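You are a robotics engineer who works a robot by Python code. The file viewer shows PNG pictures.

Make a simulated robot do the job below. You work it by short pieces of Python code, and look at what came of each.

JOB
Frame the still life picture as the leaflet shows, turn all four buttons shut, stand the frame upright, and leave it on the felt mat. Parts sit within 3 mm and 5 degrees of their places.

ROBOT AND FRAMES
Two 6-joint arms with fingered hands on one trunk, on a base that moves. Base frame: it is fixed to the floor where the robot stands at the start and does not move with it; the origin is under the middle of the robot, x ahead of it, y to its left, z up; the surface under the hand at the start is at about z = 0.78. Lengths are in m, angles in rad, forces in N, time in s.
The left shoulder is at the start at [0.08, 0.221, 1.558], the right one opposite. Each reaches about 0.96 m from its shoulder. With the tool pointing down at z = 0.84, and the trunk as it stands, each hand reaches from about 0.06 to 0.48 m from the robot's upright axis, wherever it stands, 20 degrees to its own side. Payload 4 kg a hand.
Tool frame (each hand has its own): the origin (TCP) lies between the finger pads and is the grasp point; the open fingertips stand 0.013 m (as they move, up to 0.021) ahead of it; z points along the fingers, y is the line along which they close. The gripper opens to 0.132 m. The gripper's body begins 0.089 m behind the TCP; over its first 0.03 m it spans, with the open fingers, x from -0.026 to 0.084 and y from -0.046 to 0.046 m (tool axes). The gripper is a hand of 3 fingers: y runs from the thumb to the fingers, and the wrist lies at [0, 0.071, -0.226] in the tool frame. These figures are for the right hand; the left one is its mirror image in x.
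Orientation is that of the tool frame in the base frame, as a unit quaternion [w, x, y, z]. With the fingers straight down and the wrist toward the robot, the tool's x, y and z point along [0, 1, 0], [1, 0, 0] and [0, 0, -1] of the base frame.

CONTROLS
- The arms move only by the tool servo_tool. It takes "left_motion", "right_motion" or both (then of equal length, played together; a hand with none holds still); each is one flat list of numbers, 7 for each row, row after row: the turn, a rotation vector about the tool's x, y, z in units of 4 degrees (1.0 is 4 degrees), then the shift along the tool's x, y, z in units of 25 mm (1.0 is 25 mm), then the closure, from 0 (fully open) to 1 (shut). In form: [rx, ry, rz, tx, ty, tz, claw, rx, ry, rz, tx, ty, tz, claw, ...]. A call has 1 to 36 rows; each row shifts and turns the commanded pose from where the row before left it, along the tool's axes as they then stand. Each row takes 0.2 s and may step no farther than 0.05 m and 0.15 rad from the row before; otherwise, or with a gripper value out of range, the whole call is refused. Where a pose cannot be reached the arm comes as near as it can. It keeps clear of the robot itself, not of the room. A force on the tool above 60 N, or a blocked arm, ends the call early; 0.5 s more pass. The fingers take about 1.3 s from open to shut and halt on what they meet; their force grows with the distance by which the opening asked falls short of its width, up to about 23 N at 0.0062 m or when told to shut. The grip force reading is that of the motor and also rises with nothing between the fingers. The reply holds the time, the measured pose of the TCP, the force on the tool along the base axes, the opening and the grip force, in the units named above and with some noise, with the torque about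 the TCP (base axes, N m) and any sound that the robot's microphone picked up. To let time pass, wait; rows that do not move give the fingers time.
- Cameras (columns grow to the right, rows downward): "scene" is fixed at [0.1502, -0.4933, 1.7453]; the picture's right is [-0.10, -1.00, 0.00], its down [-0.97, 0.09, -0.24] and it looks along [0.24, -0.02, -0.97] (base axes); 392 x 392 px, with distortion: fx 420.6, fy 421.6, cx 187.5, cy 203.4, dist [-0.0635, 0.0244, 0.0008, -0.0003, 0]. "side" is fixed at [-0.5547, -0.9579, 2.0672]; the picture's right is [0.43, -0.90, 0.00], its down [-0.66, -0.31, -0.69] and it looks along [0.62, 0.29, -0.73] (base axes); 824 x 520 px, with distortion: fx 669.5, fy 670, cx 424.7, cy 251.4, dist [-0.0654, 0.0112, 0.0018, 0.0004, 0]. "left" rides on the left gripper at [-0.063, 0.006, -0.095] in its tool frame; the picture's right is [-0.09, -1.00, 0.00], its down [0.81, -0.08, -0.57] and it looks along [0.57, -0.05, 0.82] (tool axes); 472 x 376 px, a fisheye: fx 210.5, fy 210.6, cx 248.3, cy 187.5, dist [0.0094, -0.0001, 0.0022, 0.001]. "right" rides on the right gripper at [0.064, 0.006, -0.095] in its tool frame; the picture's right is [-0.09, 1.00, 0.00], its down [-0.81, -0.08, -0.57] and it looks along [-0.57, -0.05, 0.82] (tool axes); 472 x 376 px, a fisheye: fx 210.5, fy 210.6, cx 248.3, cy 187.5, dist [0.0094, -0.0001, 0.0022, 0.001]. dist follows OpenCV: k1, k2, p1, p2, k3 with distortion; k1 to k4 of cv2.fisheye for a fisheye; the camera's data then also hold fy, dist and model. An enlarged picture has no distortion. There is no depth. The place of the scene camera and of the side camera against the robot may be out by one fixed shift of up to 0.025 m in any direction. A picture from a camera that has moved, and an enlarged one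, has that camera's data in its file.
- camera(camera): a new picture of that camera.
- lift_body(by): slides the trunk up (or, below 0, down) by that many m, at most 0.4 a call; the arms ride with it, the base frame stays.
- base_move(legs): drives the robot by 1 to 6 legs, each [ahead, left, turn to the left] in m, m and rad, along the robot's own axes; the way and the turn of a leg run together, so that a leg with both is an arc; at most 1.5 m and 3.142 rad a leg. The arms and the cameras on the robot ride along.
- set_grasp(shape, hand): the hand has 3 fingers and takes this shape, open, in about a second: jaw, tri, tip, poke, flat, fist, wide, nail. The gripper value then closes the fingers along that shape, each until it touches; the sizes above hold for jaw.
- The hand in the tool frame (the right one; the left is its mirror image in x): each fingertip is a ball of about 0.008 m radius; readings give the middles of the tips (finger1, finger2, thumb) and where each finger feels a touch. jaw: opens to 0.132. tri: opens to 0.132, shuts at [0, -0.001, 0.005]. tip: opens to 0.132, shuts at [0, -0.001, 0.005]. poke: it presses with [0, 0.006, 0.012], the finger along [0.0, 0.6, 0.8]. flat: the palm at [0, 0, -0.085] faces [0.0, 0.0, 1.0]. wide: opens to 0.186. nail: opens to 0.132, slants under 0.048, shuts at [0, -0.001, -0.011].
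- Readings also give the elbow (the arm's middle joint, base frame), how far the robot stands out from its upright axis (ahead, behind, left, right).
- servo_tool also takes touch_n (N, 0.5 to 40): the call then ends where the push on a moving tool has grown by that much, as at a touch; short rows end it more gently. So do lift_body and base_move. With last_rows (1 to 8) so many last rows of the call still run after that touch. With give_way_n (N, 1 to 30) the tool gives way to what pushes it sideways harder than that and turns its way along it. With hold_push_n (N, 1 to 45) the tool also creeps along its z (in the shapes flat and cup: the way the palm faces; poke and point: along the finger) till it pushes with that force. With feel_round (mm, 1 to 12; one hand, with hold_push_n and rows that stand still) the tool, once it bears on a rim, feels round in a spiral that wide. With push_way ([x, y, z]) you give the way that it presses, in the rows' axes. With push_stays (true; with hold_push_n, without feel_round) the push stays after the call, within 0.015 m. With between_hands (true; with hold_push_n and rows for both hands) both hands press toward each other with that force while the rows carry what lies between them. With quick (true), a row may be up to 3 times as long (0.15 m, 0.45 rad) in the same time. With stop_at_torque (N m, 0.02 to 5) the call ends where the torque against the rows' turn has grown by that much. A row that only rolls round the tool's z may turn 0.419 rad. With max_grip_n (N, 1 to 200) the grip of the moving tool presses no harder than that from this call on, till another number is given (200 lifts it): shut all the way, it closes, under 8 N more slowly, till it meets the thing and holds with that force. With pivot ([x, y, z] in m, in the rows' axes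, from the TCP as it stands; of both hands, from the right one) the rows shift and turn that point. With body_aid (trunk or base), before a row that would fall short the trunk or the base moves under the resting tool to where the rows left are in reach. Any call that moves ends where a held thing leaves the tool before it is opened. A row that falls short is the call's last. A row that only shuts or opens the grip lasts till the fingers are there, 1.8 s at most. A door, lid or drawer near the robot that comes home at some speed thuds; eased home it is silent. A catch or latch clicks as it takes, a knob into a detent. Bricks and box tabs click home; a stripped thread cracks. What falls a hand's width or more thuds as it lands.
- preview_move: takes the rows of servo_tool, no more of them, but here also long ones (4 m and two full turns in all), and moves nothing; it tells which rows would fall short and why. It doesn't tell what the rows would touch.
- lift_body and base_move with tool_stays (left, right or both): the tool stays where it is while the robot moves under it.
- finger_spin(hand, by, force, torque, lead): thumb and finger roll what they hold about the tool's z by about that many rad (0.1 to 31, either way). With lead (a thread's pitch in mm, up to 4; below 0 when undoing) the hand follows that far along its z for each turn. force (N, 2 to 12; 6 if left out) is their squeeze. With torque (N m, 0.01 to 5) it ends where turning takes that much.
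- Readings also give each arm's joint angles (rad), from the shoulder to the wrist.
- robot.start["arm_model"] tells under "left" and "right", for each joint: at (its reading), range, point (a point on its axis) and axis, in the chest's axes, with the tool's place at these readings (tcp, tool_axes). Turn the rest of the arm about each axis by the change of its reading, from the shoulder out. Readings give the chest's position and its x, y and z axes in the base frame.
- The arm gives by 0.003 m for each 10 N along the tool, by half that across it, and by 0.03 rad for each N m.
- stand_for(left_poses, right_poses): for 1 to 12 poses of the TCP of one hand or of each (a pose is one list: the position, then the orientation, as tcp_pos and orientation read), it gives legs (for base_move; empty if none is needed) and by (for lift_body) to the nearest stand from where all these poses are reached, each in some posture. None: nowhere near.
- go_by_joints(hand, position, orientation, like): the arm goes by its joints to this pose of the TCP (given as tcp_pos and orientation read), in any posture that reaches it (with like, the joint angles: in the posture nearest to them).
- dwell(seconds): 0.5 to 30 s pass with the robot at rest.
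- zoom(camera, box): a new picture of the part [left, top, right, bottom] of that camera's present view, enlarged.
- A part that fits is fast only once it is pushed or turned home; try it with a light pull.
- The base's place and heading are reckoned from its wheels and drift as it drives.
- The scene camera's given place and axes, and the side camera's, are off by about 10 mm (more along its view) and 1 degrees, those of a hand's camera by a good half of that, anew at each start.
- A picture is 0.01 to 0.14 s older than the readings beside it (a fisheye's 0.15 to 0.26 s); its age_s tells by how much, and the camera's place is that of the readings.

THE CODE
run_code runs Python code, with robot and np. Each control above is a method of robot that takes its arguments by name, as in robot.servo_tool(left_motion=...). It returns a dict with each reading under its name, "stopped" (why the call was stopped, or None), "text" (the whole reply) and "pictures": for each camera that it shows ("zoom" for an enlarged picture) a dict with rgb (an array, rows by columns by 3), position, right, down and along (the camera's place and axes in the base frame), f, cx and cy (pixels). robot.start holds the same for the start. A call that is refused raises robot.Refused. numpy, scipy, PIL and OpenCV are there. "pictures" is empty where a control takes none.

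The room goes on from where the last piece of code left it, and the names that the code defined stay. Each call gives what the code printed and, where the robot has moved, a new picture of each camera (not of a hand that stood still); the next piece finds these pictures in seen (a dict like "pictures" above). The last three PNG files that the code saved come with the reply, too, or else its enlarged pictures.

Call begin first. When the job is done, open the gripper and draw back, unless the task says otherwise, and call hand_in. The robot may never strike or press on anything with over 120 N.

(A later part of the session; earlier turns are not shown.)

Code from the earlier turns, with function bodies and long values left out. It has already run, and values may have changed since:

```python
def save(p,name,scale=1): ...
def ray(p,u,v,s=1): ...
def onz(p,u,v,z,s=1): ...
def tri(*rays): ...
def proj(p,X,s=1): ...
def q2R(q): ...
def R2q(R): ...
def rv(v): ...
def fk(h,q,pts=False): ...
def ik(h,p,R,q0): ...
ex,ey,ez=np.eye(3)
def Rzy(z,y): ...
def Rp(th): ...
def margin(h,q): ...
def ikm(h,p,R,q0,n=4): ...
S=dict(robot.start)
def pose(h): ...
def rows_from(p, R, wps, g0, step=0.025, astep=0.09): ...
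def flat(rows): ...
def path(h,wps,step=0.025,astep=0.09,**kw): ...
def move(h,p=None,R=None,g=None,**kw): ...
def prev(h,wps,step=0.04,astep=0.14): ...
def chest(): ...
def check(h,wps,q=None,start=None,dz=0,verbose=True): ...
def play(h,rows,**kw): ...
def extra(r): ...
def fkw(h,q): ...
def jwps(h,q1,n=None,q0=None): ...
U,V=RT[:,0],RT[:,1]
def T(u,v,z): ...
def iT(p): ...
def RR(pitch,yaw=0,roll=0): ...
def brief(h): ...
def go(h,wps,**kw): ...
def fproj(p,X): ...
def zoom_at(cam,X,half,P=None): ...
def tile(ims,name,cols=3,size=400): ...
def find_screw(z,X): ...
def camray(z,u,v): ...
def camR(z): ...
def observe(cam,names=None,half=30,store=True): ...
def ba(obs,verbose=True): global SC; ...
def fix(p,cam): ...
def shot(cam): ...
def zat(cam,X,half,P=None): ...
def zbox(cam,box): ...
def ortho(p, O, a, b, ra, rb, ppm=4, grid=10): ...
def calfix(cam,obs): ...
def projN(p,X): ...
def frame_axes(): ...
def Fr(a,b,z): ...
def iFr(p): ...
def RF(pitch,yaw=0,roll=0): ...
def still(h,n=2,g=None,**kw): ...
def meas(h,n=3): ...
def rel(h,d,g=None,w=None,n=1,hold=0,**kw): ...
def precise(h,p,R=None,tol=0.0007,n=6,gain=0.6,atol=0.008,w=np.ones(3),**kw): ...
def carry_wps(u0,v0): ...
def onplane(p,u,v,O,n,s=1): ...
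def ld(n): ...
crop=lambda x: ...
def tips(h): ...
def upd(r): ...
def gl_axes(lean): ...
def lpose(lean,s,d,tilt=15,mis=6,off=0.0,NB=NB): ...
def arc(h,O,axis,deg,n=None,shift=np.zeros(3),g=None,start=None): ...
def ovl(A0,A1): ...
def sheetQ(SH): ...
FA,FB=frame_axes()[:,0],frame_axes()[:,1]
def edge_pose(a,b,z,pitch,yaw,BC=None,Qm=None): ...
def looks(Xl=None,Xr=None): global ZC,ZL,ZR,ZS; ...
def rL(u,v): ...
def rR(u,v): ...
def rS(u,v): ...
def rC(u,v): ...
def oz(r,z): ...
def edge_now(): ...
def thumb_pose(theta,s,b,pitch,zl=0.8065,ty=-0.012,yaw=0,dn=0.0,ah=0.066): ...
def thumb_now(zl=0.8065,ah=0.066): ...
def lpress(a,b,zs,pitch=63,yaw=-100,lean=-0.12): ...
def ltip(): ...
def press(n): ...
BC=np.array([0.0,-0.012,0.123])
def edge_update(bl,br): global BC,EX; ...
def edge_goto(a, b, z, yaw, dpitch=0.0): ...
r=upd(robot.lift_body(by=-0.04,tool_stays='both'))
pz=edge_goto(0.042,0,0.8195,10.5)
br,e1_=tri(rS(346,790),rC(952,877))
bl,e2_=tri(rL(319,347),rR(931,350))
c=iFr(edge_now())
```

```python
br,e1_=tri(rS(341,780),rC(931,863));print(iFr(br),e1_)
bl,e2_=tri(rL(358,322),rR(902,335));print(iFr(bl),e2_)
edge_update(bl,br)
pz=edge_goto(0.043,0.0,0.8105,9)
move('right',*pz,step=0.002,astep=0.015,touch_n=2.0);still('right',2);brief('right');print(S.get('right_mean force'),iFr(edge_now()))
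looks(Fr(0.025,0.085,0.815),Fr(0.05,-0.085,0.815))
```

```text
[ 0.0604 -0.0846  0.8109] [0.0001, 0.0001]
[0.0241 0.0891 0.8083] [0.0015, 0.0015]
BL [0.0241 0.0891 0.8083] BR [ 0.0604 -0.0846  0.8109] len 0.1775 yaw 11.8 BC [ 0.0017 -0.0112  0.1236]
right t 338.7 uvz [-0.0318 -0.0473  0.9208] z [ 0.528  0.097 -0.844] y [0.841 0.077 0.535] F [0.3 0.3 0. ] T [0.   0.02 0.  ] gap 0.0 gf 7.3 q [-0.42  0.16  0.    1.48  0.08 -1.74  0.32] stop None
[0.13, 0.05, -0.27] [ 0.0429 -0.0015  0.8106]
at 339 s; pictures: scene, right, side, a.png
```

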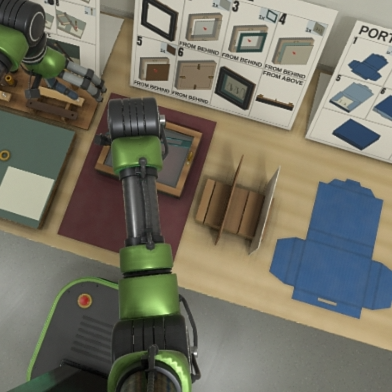

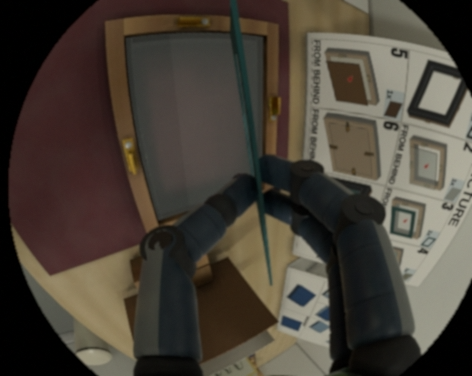

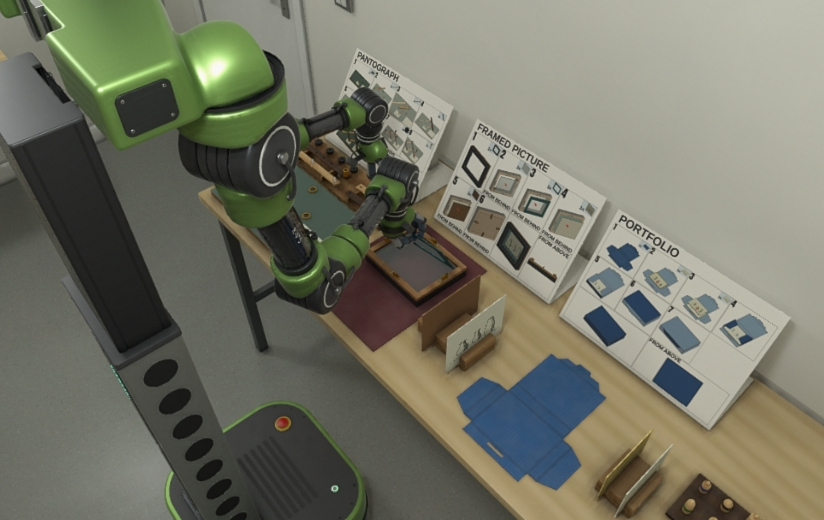

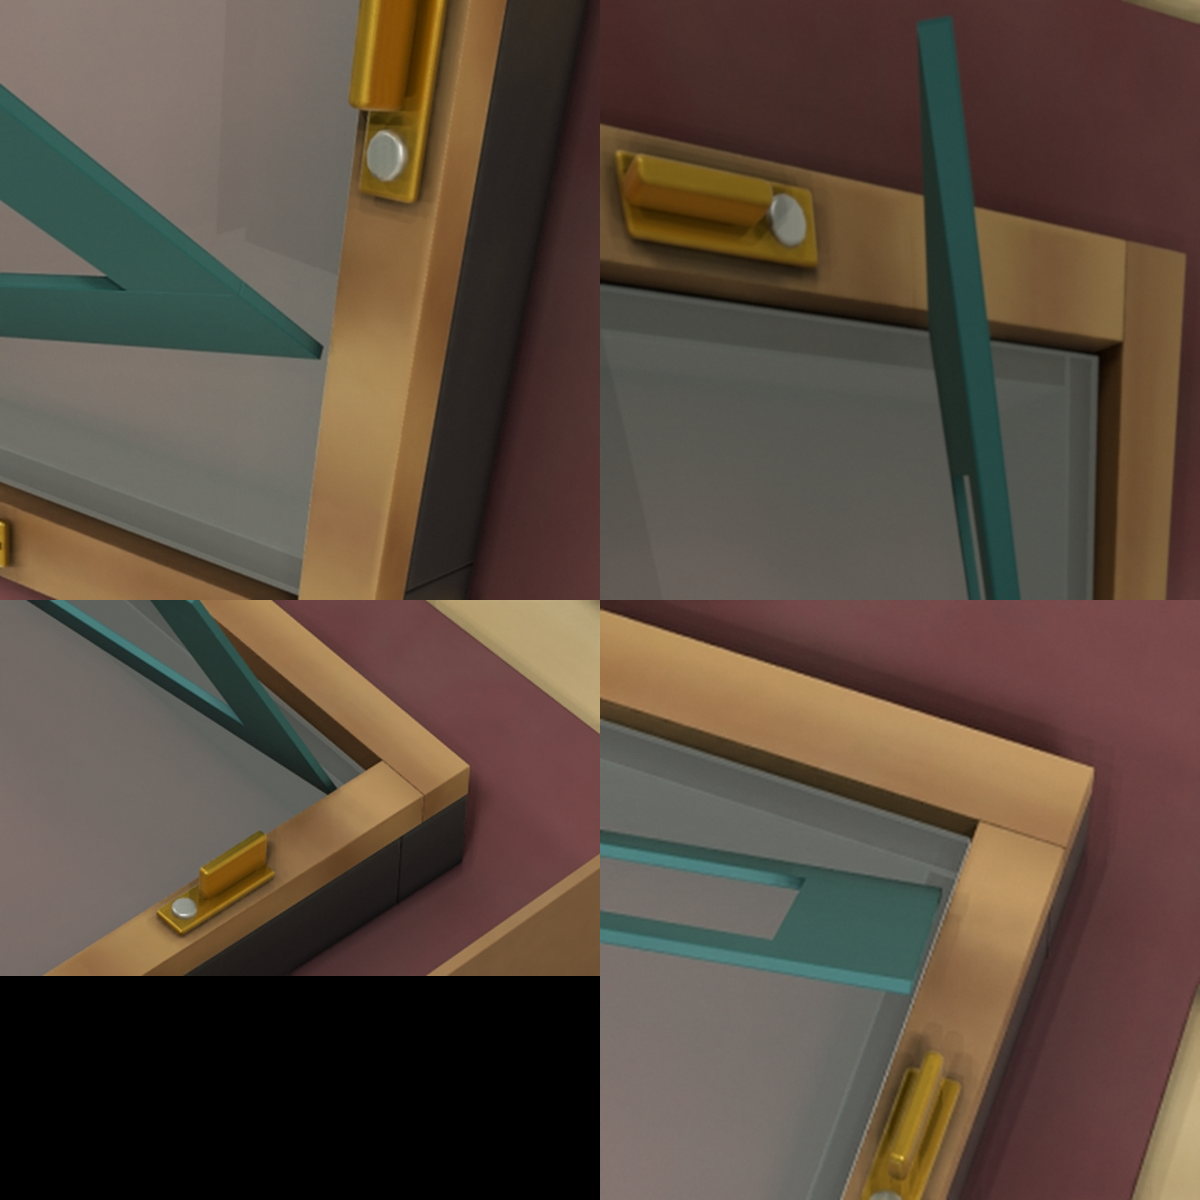

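```python
rel('right',-ez*0.004+FB*0.001,n=4,touch_n=1.5);still('right',2);print(S.get('right_mean force'),iFr(edge_now()))
zc=iFr(edge_now())[2]
pz=edge_goto(0.060,0.0,zc+0.0008,0,dpitch=-3)
move('right',*pz,step=0.003,astep=0.025,touch_n=3.0);still('right',2);brief('right');tips('right');print(S.get('right_mean force'),iFr(edge_now()))
looks(Fr(0.055,0.085,0.812),Fr(0.055,-0.085,0.812))
```

```text
NOTE ["stopped in row 4 (right hand): the force on the tool changed by as much as was asked; the commanded pose now lies on the row's line, as far along as the tool got"]
STOPPED stopped in row 4 (right hand): the force on the tool changed by as much as was asked; the commanded pose now lies on the row's line, as far along as the tool got
[-0.94, 0.87, 1.27] [0.0428 0.0007 0.8055]
right t 343.2 uvz [-0.0226 -0.0363  0.9146] z [ 0.575  0.003 -0.818] y [ 0.817 -0.053  0.574] F [-0.3  0.1 -0.6] T [ 0.   -0.01  0.03] gap 0.0 gf 7.5 q [-0.47  0.18  0.    1.42  0.07 -1.65  0.52] stop None
   gap 0.0 gf 7.5 tips [[0.0117, 0.0068, 0.005], [-0.012, 0.0067, 0.0053], [0.0, -0.0074, 0.0042]] touch [[0.0105, 0.001, 0.0049], [-0.0121, 0.0004, 0.0034], [0.0002, -0.0007, 0.0042]] t 343.2
[0.17, 0.27, 0.26] [ 0.0584 -0.0005  0.8071]
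at 343 s; pictures: scene, right, side, a.png
```

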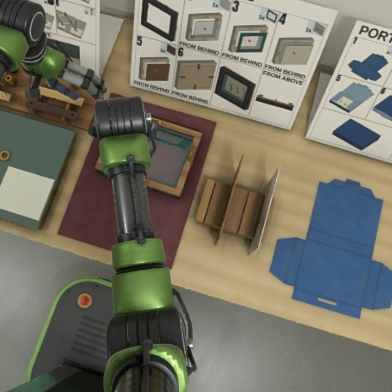

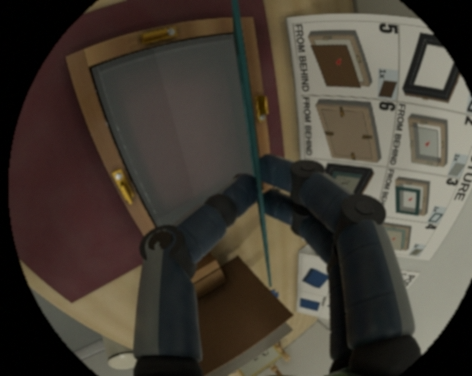

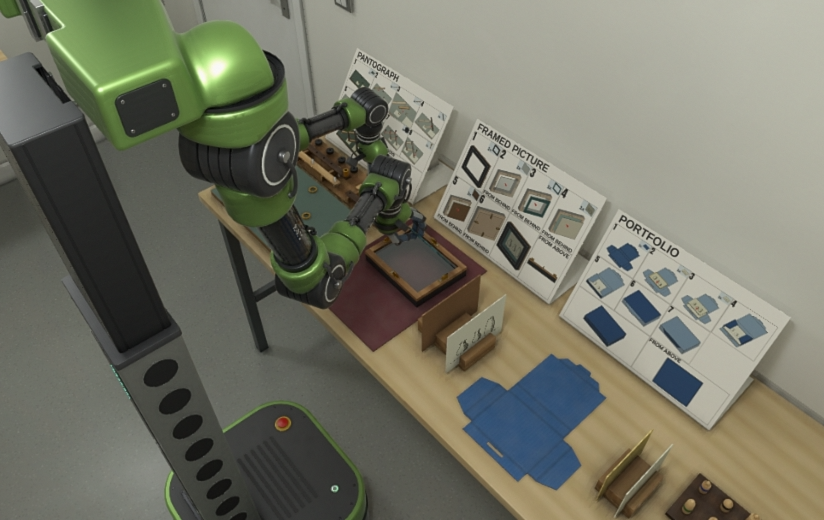

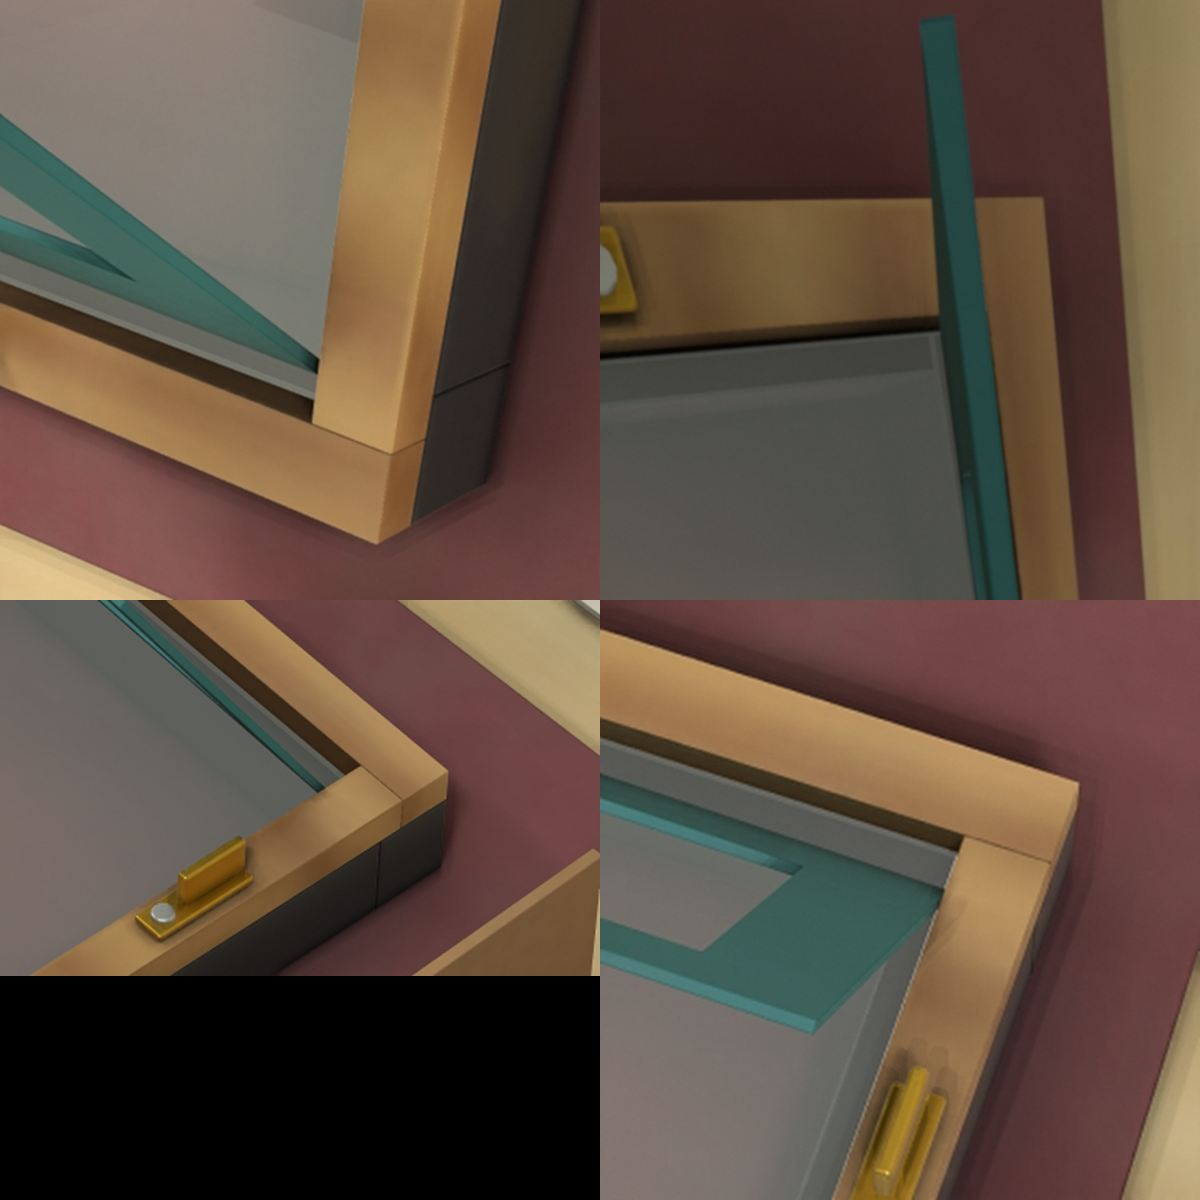

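```python
cur=edge_now()
path('right',arc('right',cur,FB,-5,n=6,shift=FA*0.0095+ez*0.0003),touch_n=2.0);still('right',2);brief('right');tips('right');print(S.get('right_mean force'),iFr(edge_now()));thumb_now(0.8085)
looks(Fr(0.055,0.085,0.812),Fr(0.055,-0.085,0.812))
```

```text
NOTE ["stopped in row 4 (right hand): the force on the tool changed by as much as was asked; the commanded pose now lies on the row's line, as far along as the tool got"]
STOPPED stopped in row 4 (right hand): the force on the tool changed by as much as was asked; the commanded pose now lies on the row's line, as far along as the tool got
right t 345.1 uvz [-0.0221 -0.0357  0.913 ] z [ 0.609  0.005 -0.793] y [ 0.792 -0.05   0.608] F [-0.2 -0.1  1.4] T [-0.    0.01  0.02] gap 0.0 gf 7.0 q [-0.48  0.15  0.    1.44  0.05 -1.61  0.52] stop None
   gap 0.0 gf 7.0 tips [[0.0117, 0.0068, 0.005], [-0.012, 0.0067, 0.0053], [0.0, -0.0074, 0.0042]] touch [[0.0104, 0.0007, 0.0053], [-0.0125, 0.0006, 0.0038], [0.0, -0.0015, 0.0034]] t 345.1
[-0.01, 0.92, 0.83] [0.0634 0.0005 0.8082]
thumb [-0.0064 -0.003   0.9052] theta 56.9 s 0.1205
at 345 s; pictures: scene, side, a.png
```

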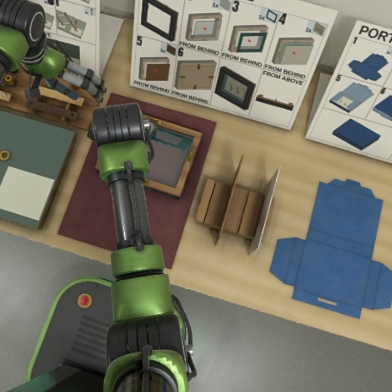

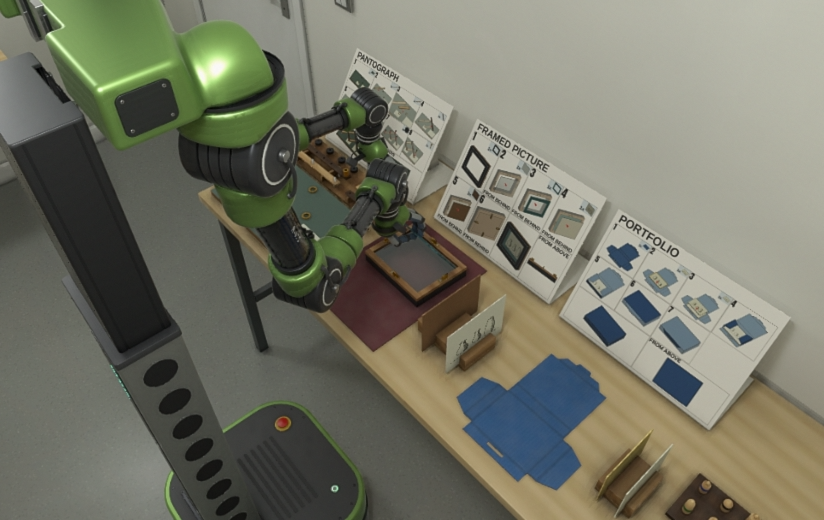

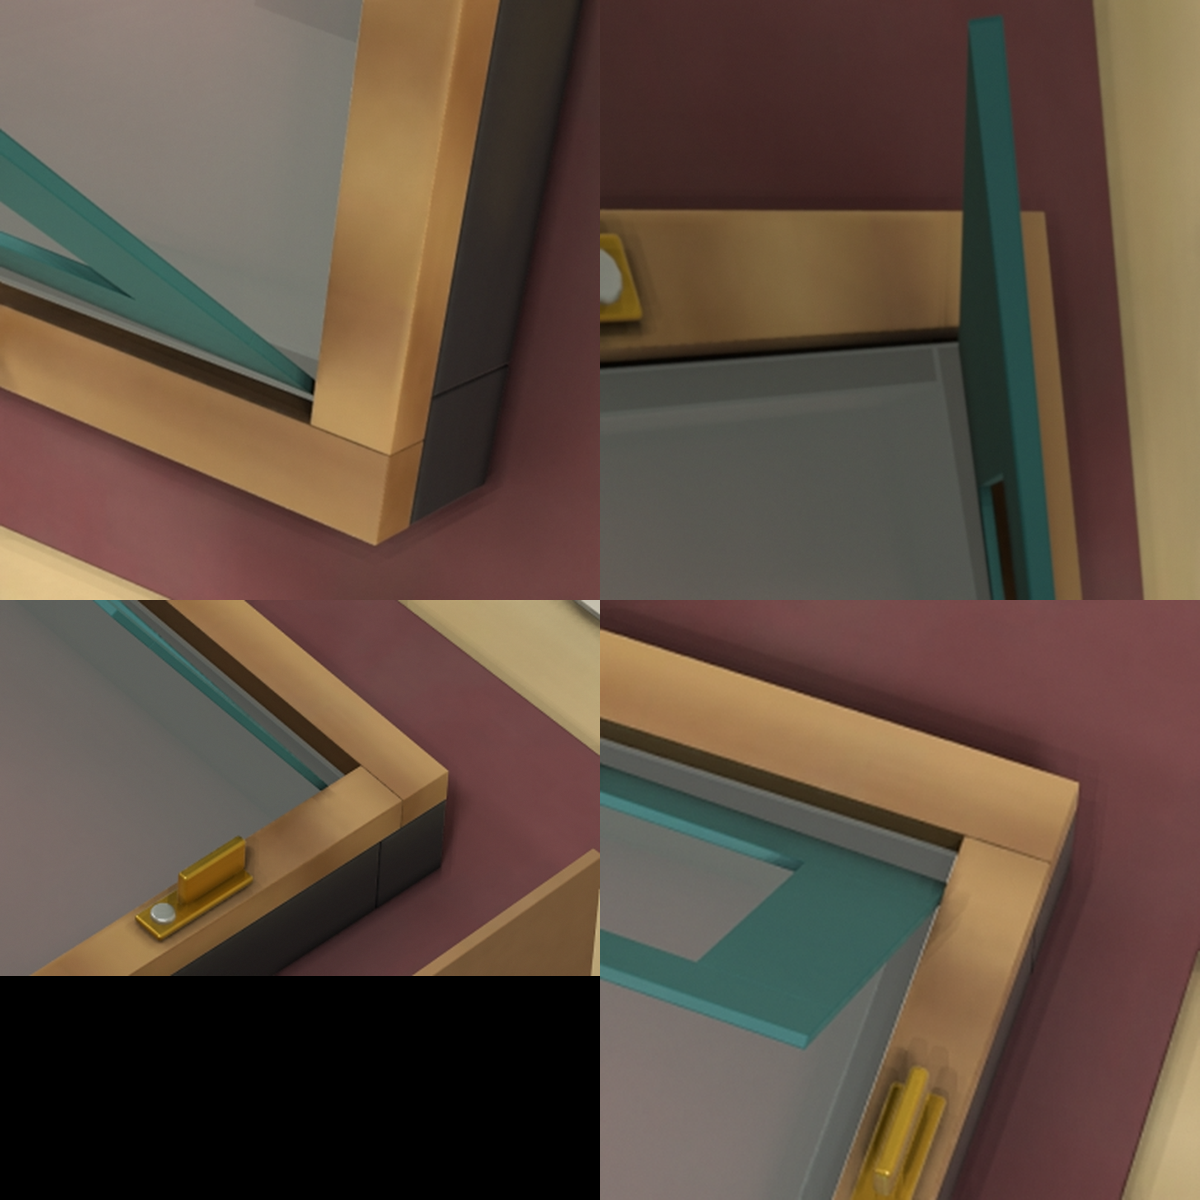

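```python
rel('right',ez*0.0018+FB*0.001,n=1)
rel('right',FA*0.006-ez*0.0005,n=4,touch_n=2.0);still('right',2);brief('right');print(S.get('right_mean force'),iFr(edge_now()));thumb_now(0.8085)
looks(Fr(0.055,0.085,0.812),Fr(0.055,-0.085,0.812))
```

```text
right t 347.4 uvz [-0.0165 -0.0357  0.9149] z [ 0.609  0.005 -0.793] y [ 0.792 -0.05   0.608] F [-1.7  1.4  0.6] T [-0.02  0.05  0.06] gap 0.0 gf 7.2 q [-0.48  0.17  0.    1.42  0.05 -1.61  0.52] stop None
[-0.35, 0.86, 0.75] [0.069  0.0005 0.8101]
thumb [-0.0008 -0.003   0.9071] theta 59.6 s 0.1188
at 347 s; pictures: scene, right, side, a.png
```

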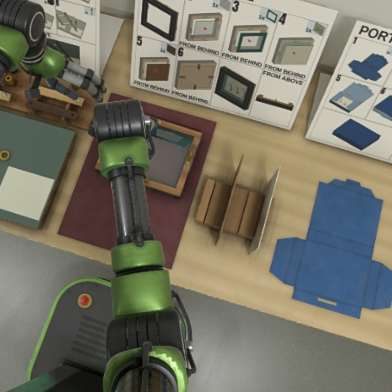

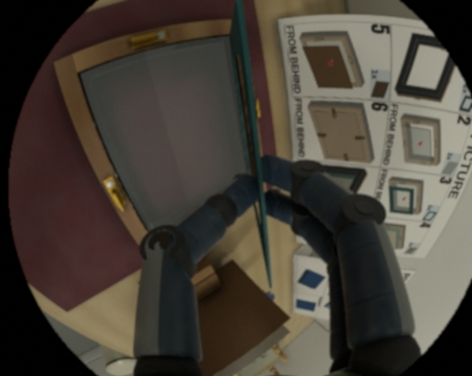

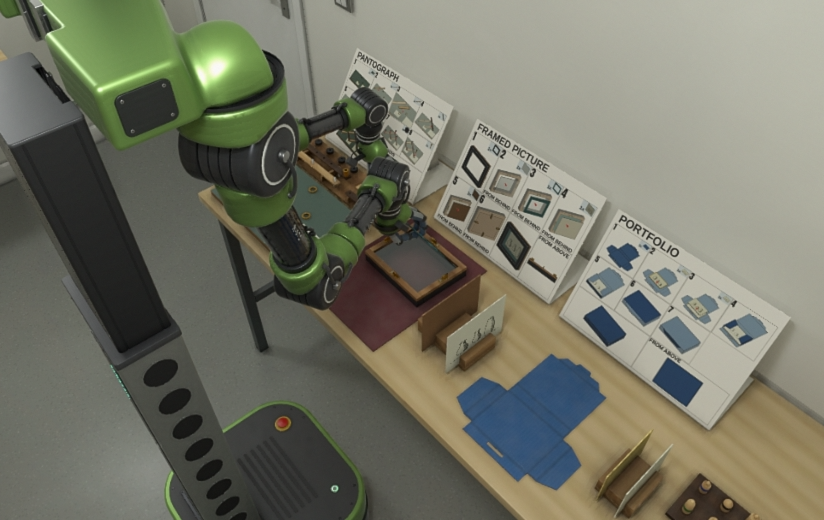

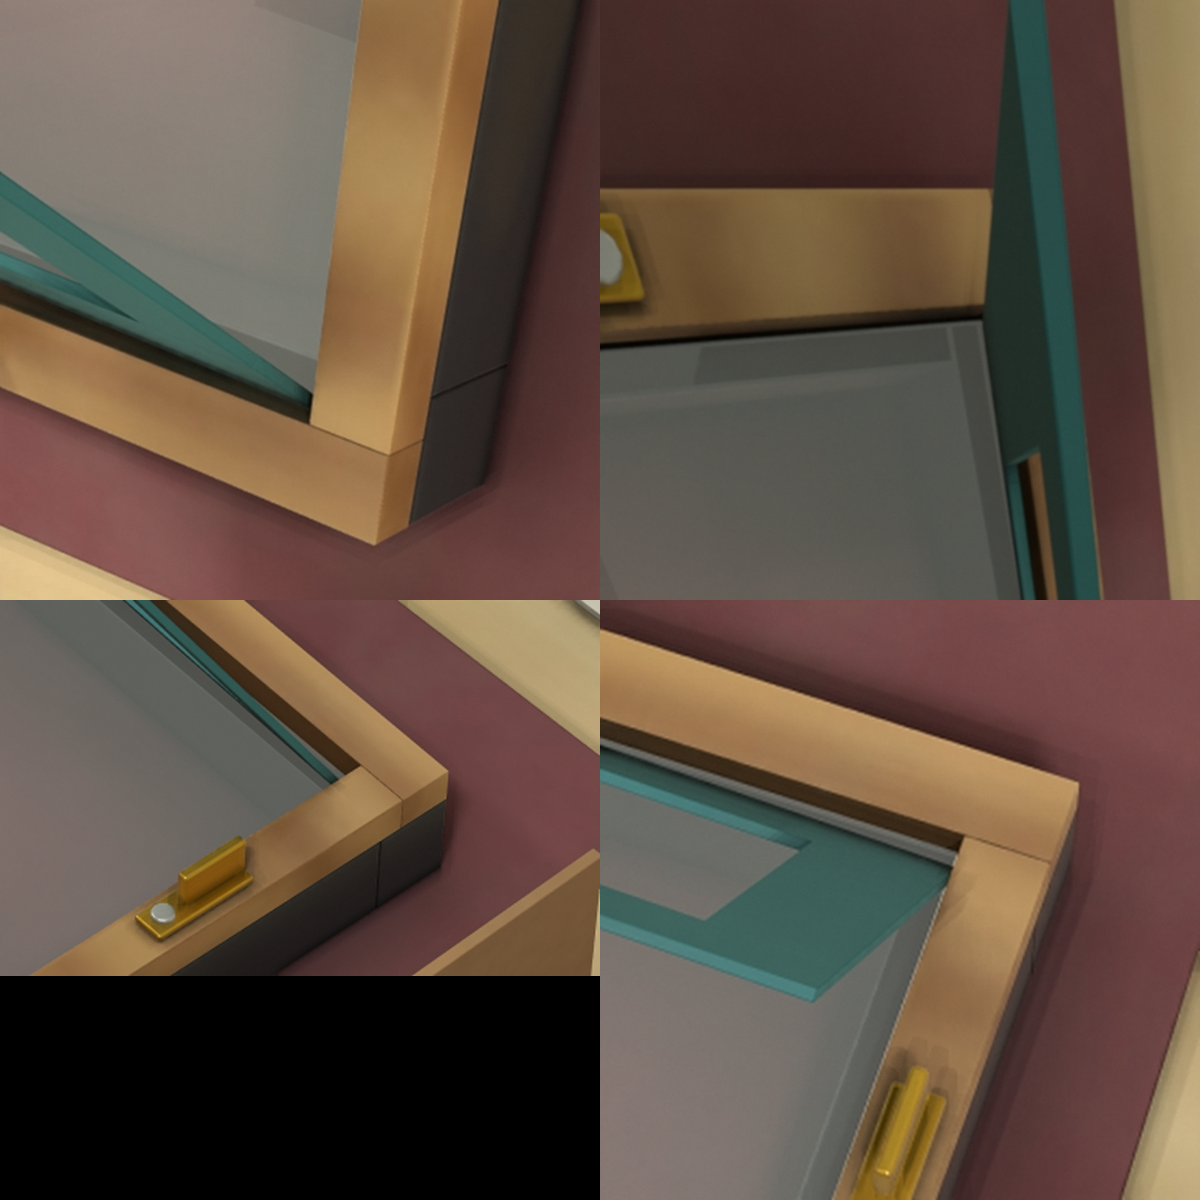

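```python
rel('right',-FA*0.001+FB*0.0005+ez*0.001,n=1)
still('right',1,g=0.945);still('right',2);tips('right');thumb_now(0.8085)
ZL0=0.8085
go('right',[thumb_pose(54,0.1215,0.010,52,ZL0)+(None,),thumb_pose(50,0.122,0.022,51,ZL0)+(None,),thumb_pose(44,0.1215,0.022,49,ZL0)+(None,),thumb_pose(38,0.121,0.022,47,ZL0)+(None,)],step=0.004,astep=0.03);still('right',2);tips('right');thumb_now(ZL0)
looks(Fr(0.055,0.085,0.812),Fr(0.055,-0.085,0.812))
z=zat('side',pose('right')[0]-FA*0.0,45);save(z,'b.png')
```

```text
gap 0.0049 gf 0.1 tips [[0.0114, 0.0121, 0.0059], [-0.0121, 0.0108, 0.0055], [-0.0002, -0.0125, 0.004]] touch None t 349.3
thumb [-0.0061 -0.0013  0.9053] theta 57.1 s 0.1204
right t 352.9 uvz [-0.0459 -0.0115  0.8877] z [ 0.681 -0.017 -0.732] y [ 0.732 -0.012  0.681] F [-0.2  0.6 -0.8] T [ 0.01 -0.01 -0.01] gap 0.0059 gf 0.1 q [-0.6   0.11  0.    1.39 -0.04 -1.45  0.63] stop None
   gap 0.0059 gf 0.0 tips [[0.0114, 0.0121, 0.0059], [-0.0121, 0.0108, 0.0055], [-0.0004, -0.0125, 0.0041]] touch None t 353.4
thumb [-0.0335  0.0197  0.8758] theta 37.8 s 0.1198
at 353 s; pictures: scene, right, side, a.png, b.png
```

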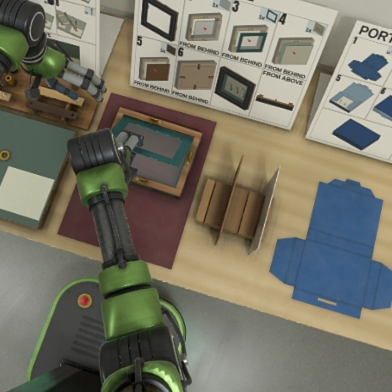

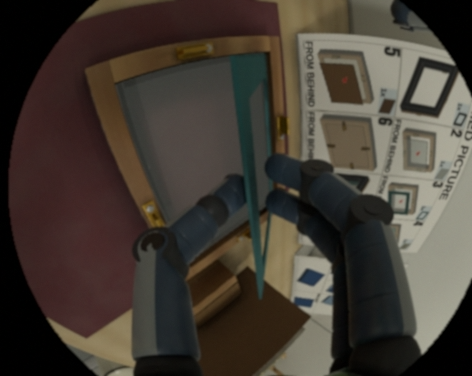

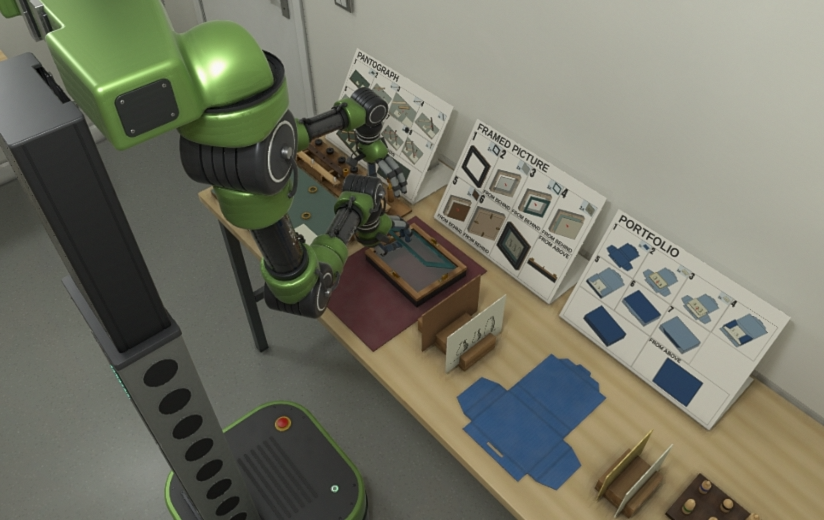

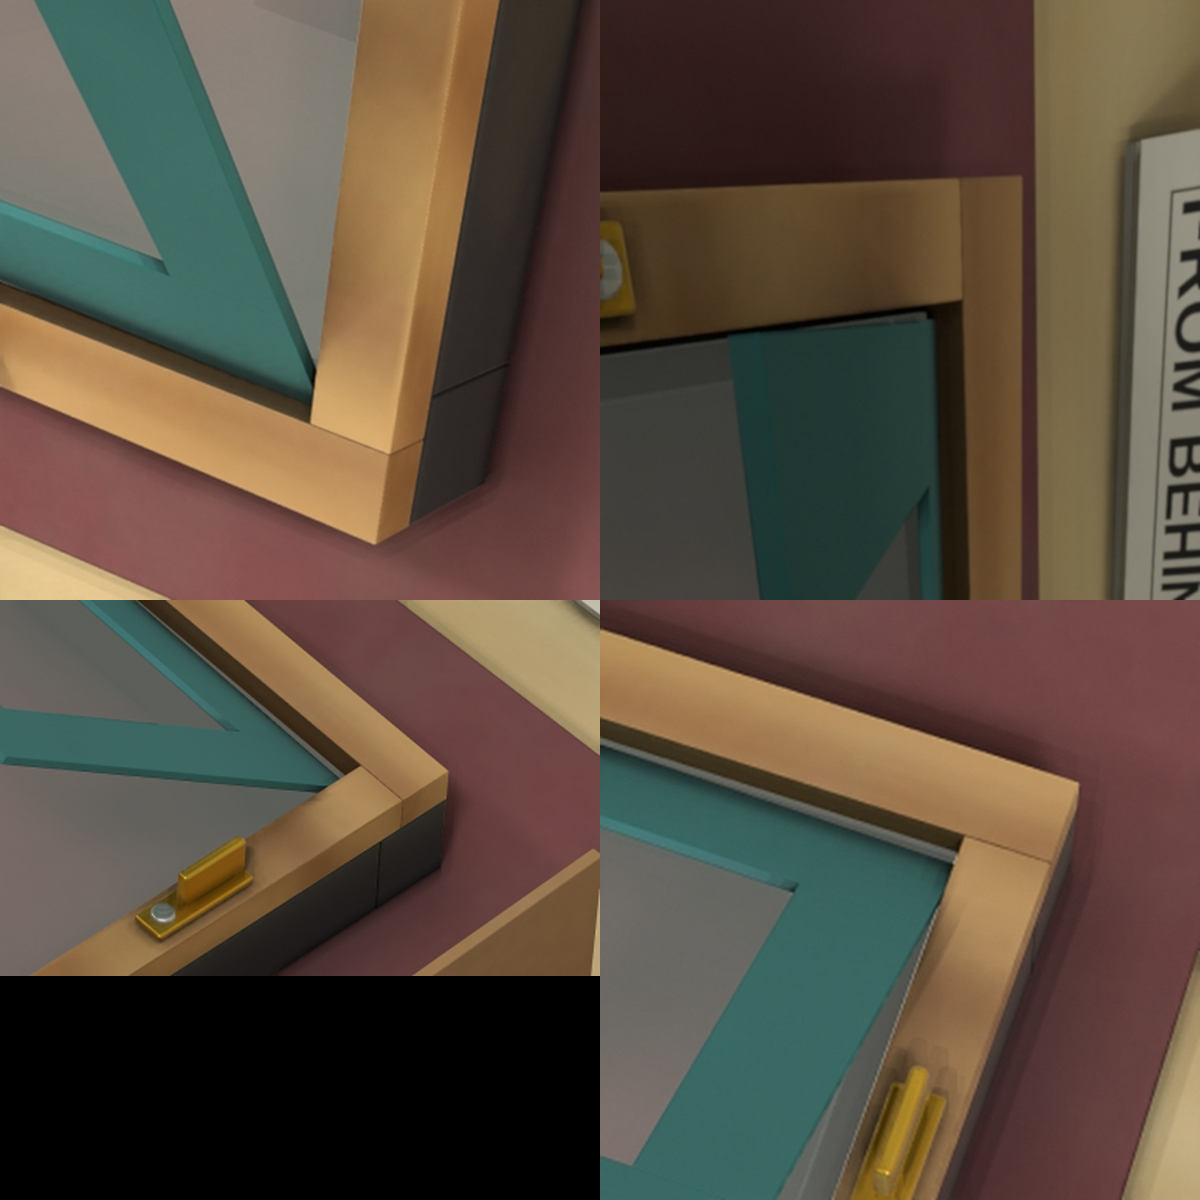

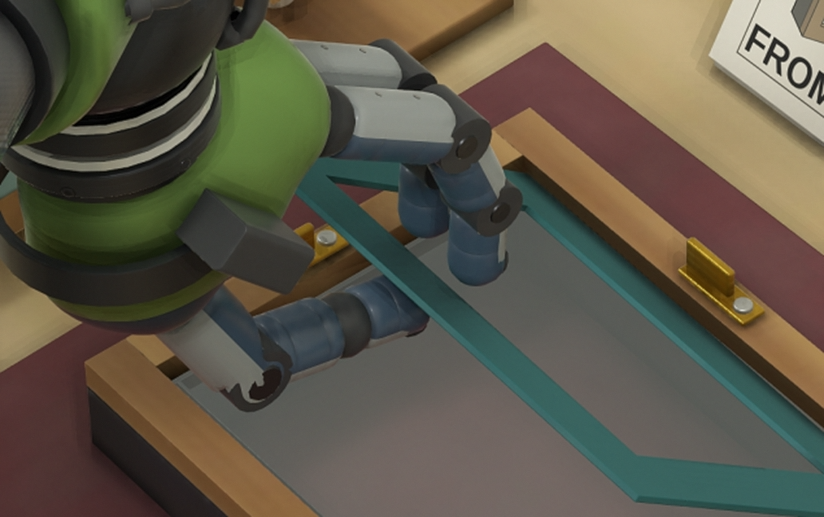

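```python
w=[thumb_pose(th,np.interp(th,[17,26,38],[0.1185,0.118,0.120]),0.021,np.interp(th,[17,48],[42,50]),ZL0)+(None,) for th in np.linspace(36,20,9)]
go('right',w,step=0.005,astep=0.03);still('right',2);tips('right');thumb_now(ZL0)
looks(Fr(0.04,0.085,0.812),Fr(0.055,-0.085,0.812))
z=zat('scene',Fr(0,-0.03,0.82),50);save(z,'b.png',2.2)
```

```text
right t 355.8 uvz [-0.0617 -0.0089  0.8531] z [ 0.74  -0.008 -0.673] y [ 0.672 -0.013  0.74 ] F [ 0.1  0.3 -0.5] T [0.   0.02 0.03] gap 0.0059 gf 0.1 q [-0.64  0.07  0.    1.31 -0.08 -1.26  0.68] stop None
   gap 0.0059 gf 0.1 tips [[0.0114, 0.0121, 0.0059], [-0.0121, 0.0108, 0.0055], [-0.0004, -0.0125, 0.0041]] touch None t 356.3
thumb [-0.0483  0.0221  0.8411] theta 19.7 s 0.1186
at 356 s; pictures: scene, right, side, a.png, b.png
```

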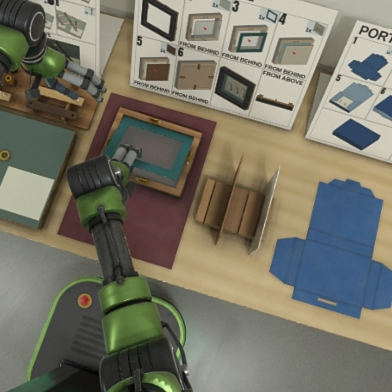

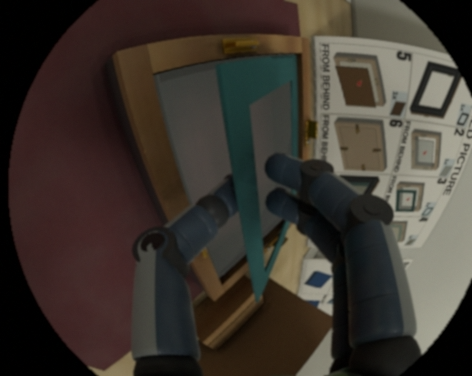

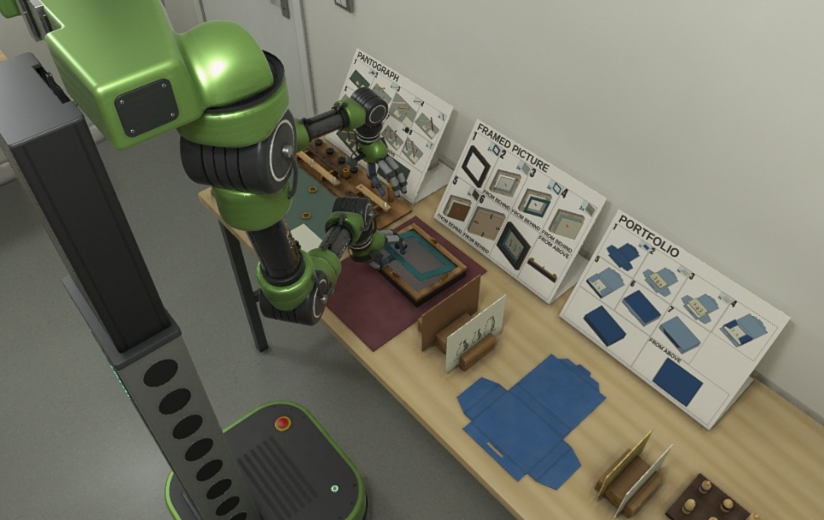

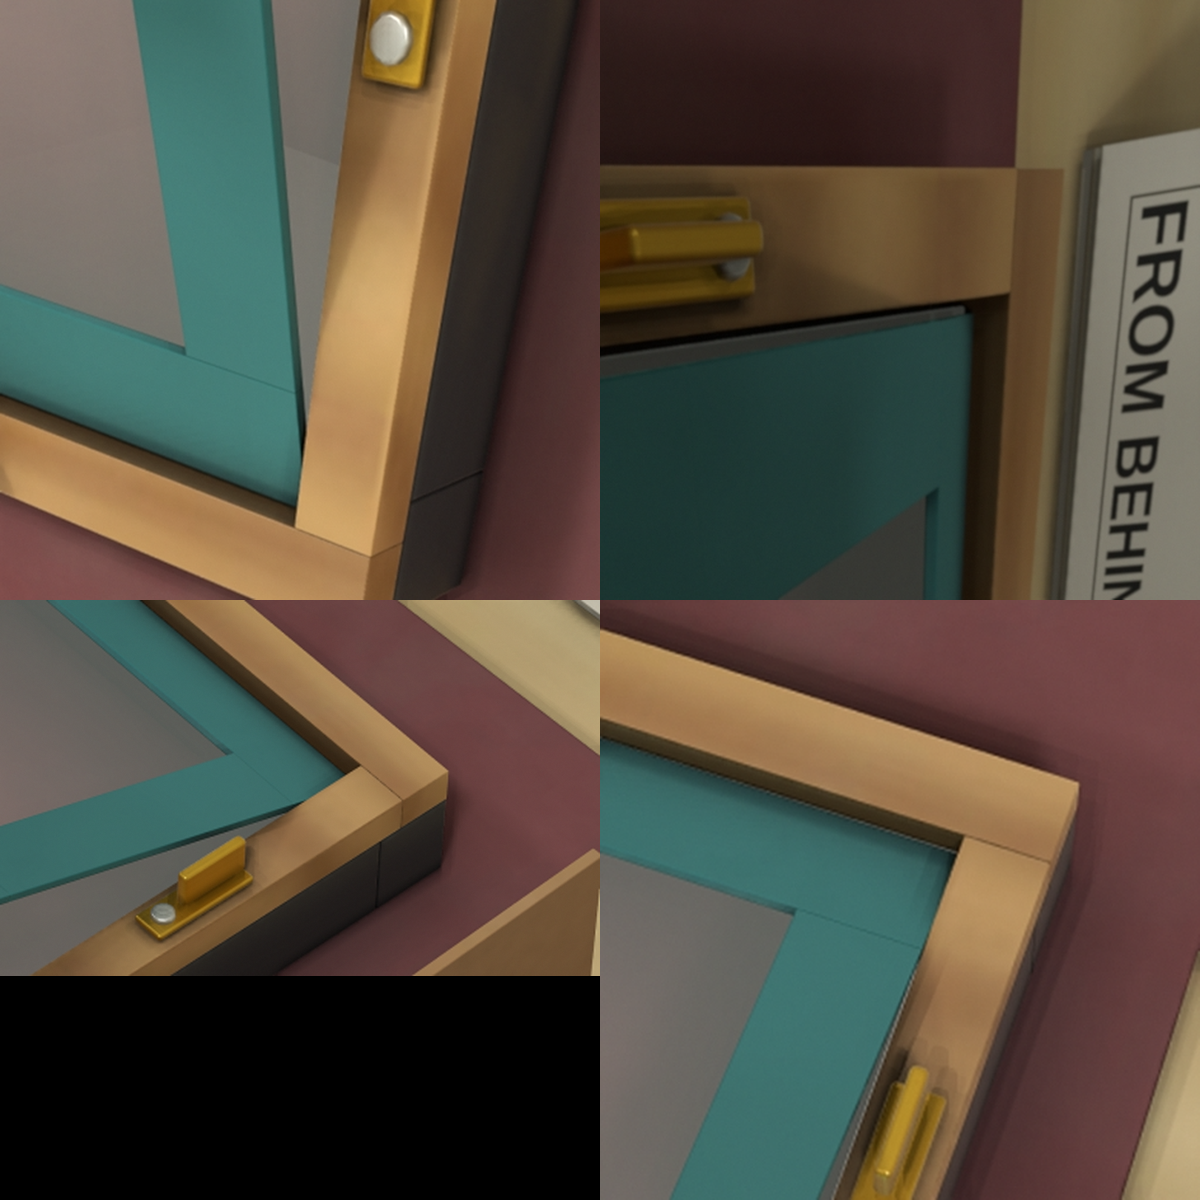

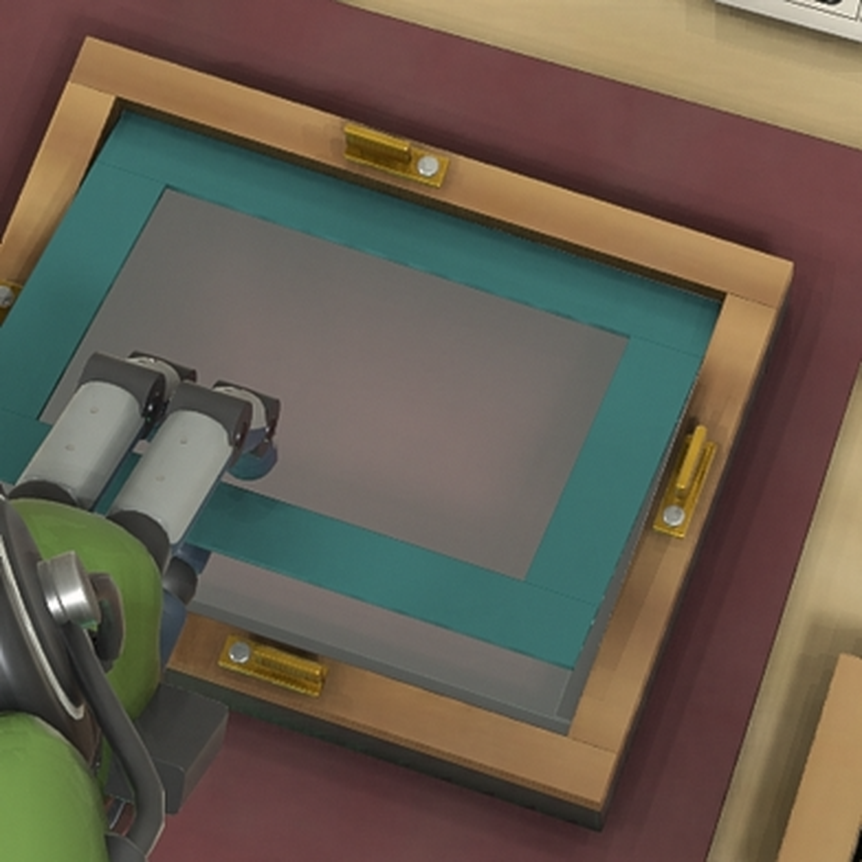

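```python
move('right',*thumb_pose(17.5,0.119,0.021,42,ZL0),step=0.003);move('right',*thumb_pose(15,0.1192,0.021,42,ZL0),step=0.002,touch_n=2.0);still('right',2);thumb_now(ZL0)
def lpress(a,b,zs,pitch=63,yaw=-92,lean=-0.05,ty=-0.0285):
    R=rv(V*lean)@RF(pitch,yaw); c=Fr(a,b,zs+0.008); return c-R@np.array([0,ty,0.004]),R
ok,q=check('left',[lpress(0.053,0.11,0.87)+(0.7,),lpress(0.053,0.05,0.84)+(None,),lpress(0.053,0.05,0.81)+(None,)])
if ok:
    path('left',[lpress(0.053,0.11,0.875)+(0.7,),lpress(0.053,0.052,0.845)+(None,)],step=0.012)
    precise('left',*lpress(0.053,0.052,0.83),tol=0.001,atol=0.02,n=3);tips('left');ltip()
    z=zat('left',Fr(0.05,0.04,0.83),70);save(z,'b.png',1.6)
```

```text
thumb [-0.0503  0.0206  0.8335] theta 15.9 s 0.1187
  chk left [ 0.579 -0.392  0.894] [-0.2   0.45  0.    0.98 -0.24 -1.42 -1.38] err 0.0 margin 0.55 jump 0.1
  chk left [ 0.554 -0.447  0.864] [-0.31  0.55  0.    0.72 -0.24 -1.29 -1.24] err 0.0 margin 0.64 jump 0.15
  chk left [ 0.554 -0.447  0.834] [-0.31  0.66  0.    0.42 -0.26 -1.11 -1.18] err 0.0 margin 0.38 jump 0.3
left t 365.3 uvz [ 0.0326 -0.0034  0.8557] z [ 0.025 -0.457 -0.889] y [-0.068 -0.888  0.455] F [-0.5 -0.3  1. ] T [ 0.02 -0.    0.04] gap 0.0398 gf 0.1 q [-0.3   0.54  0.    0.72 -0.24 -1.27 -1.24] stop None
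   gap 0.0398 gf 0.1 tips [[-0.0127, 0.0273, 0.0052], [0.012, 0.0282, 0.005], [-0.0002, -0.0285, 0.0038]] touch None t 365.3
left thumb [0.0526 0.0533 0.8393] surface 0.8313
at 365 s; pictures: scene, right, left, side, b.png
```

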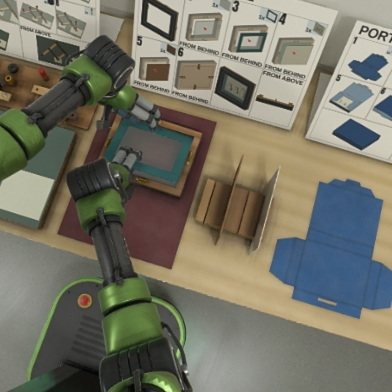

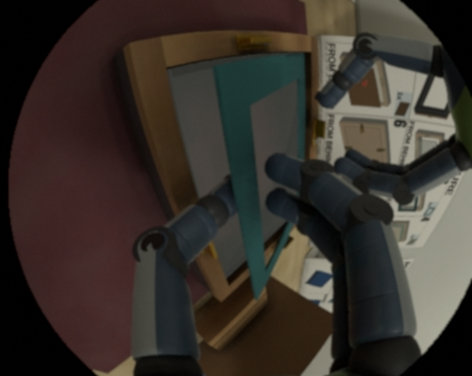

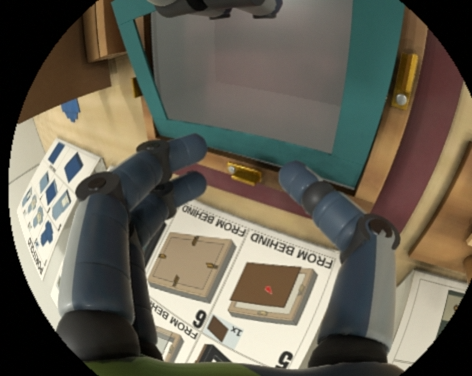

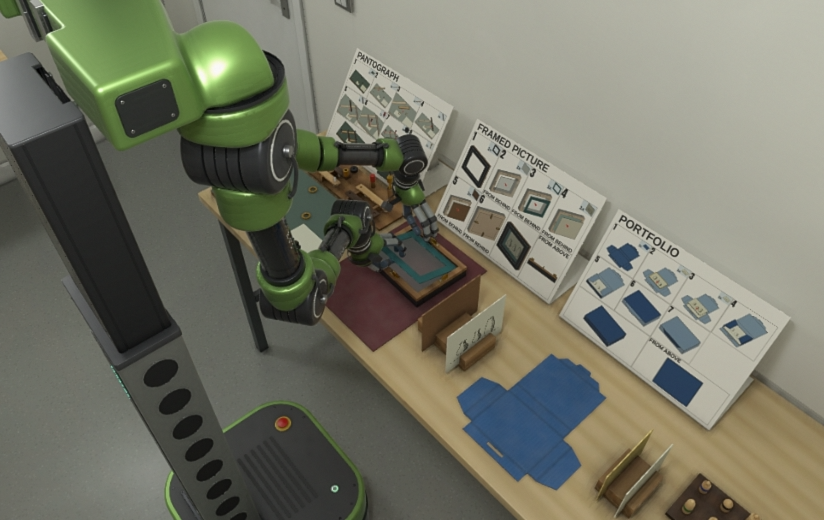

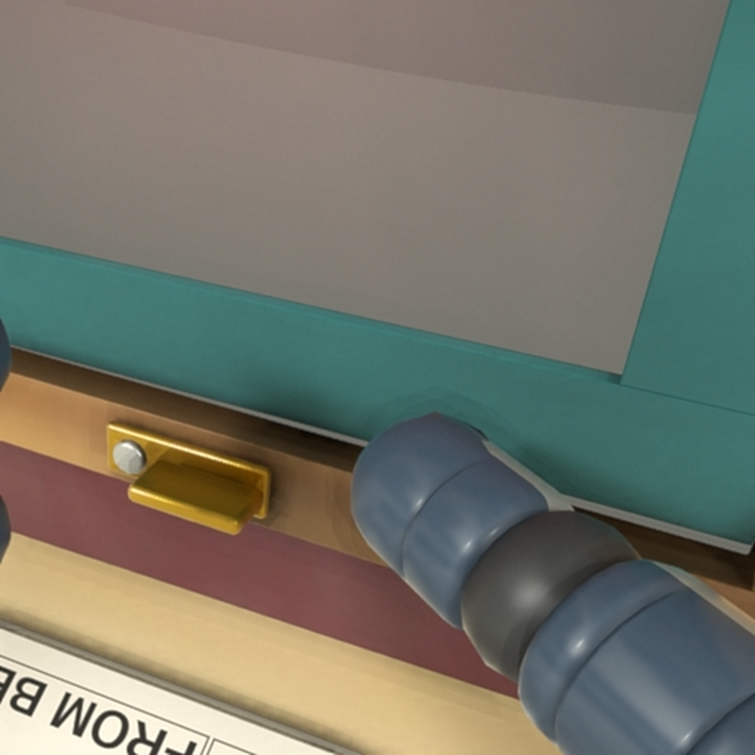

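```python
rel('right',FA*0.003-ez*0.002,n=3,hold=2);thumb_now(ZL0)
rel('left',-ez*0.018,n=11,touch_n=1.5);still('left',3);ltip();tips('left');print(S.get('left_mean force'))
press(2.0)
z=zat('left',Fr(0.05,0.03,0.82),80);save(z,'b.png',1.6)
z=zat('scene',Fr(0,-0.03,0.82),50);save(z,'a.png',2.2)
```

```text
thumb [-0.0475  0.0213  0.8311] theta 15.1 s 0.1154
NOTE ["stopped in row 10 (left hand): the force on the tool changed by as much as was asked; the commanded pose now lies on the row's line, as far along as the tool got"]
STOPPED stopped in row 10 (left hand): the force on the tool changed by as much as was asked; the commanded pose now lies on the row's line, as far along as the tool got
left thumb [0.0538 0.0527 0.8265] surface 0.8185
   gap 0.0392 gf 0.0 tips [[-0.0127, 0.0273, 0.0052], [0.012, 0.0282, 0.005], [-0.0003, -0.0286, 0.0041]] touch [None, None, [-0.0052, -0.0308, 0.0151]] t 369.6
[0.33, -0.52, 1.81]
press [0.12, -0.52, 1.59]
left thumb [0.0541 0.0522 0.8271] surface 0.8191
at 371 s; pictures: scene, right, left, side, b.png, a.png
```

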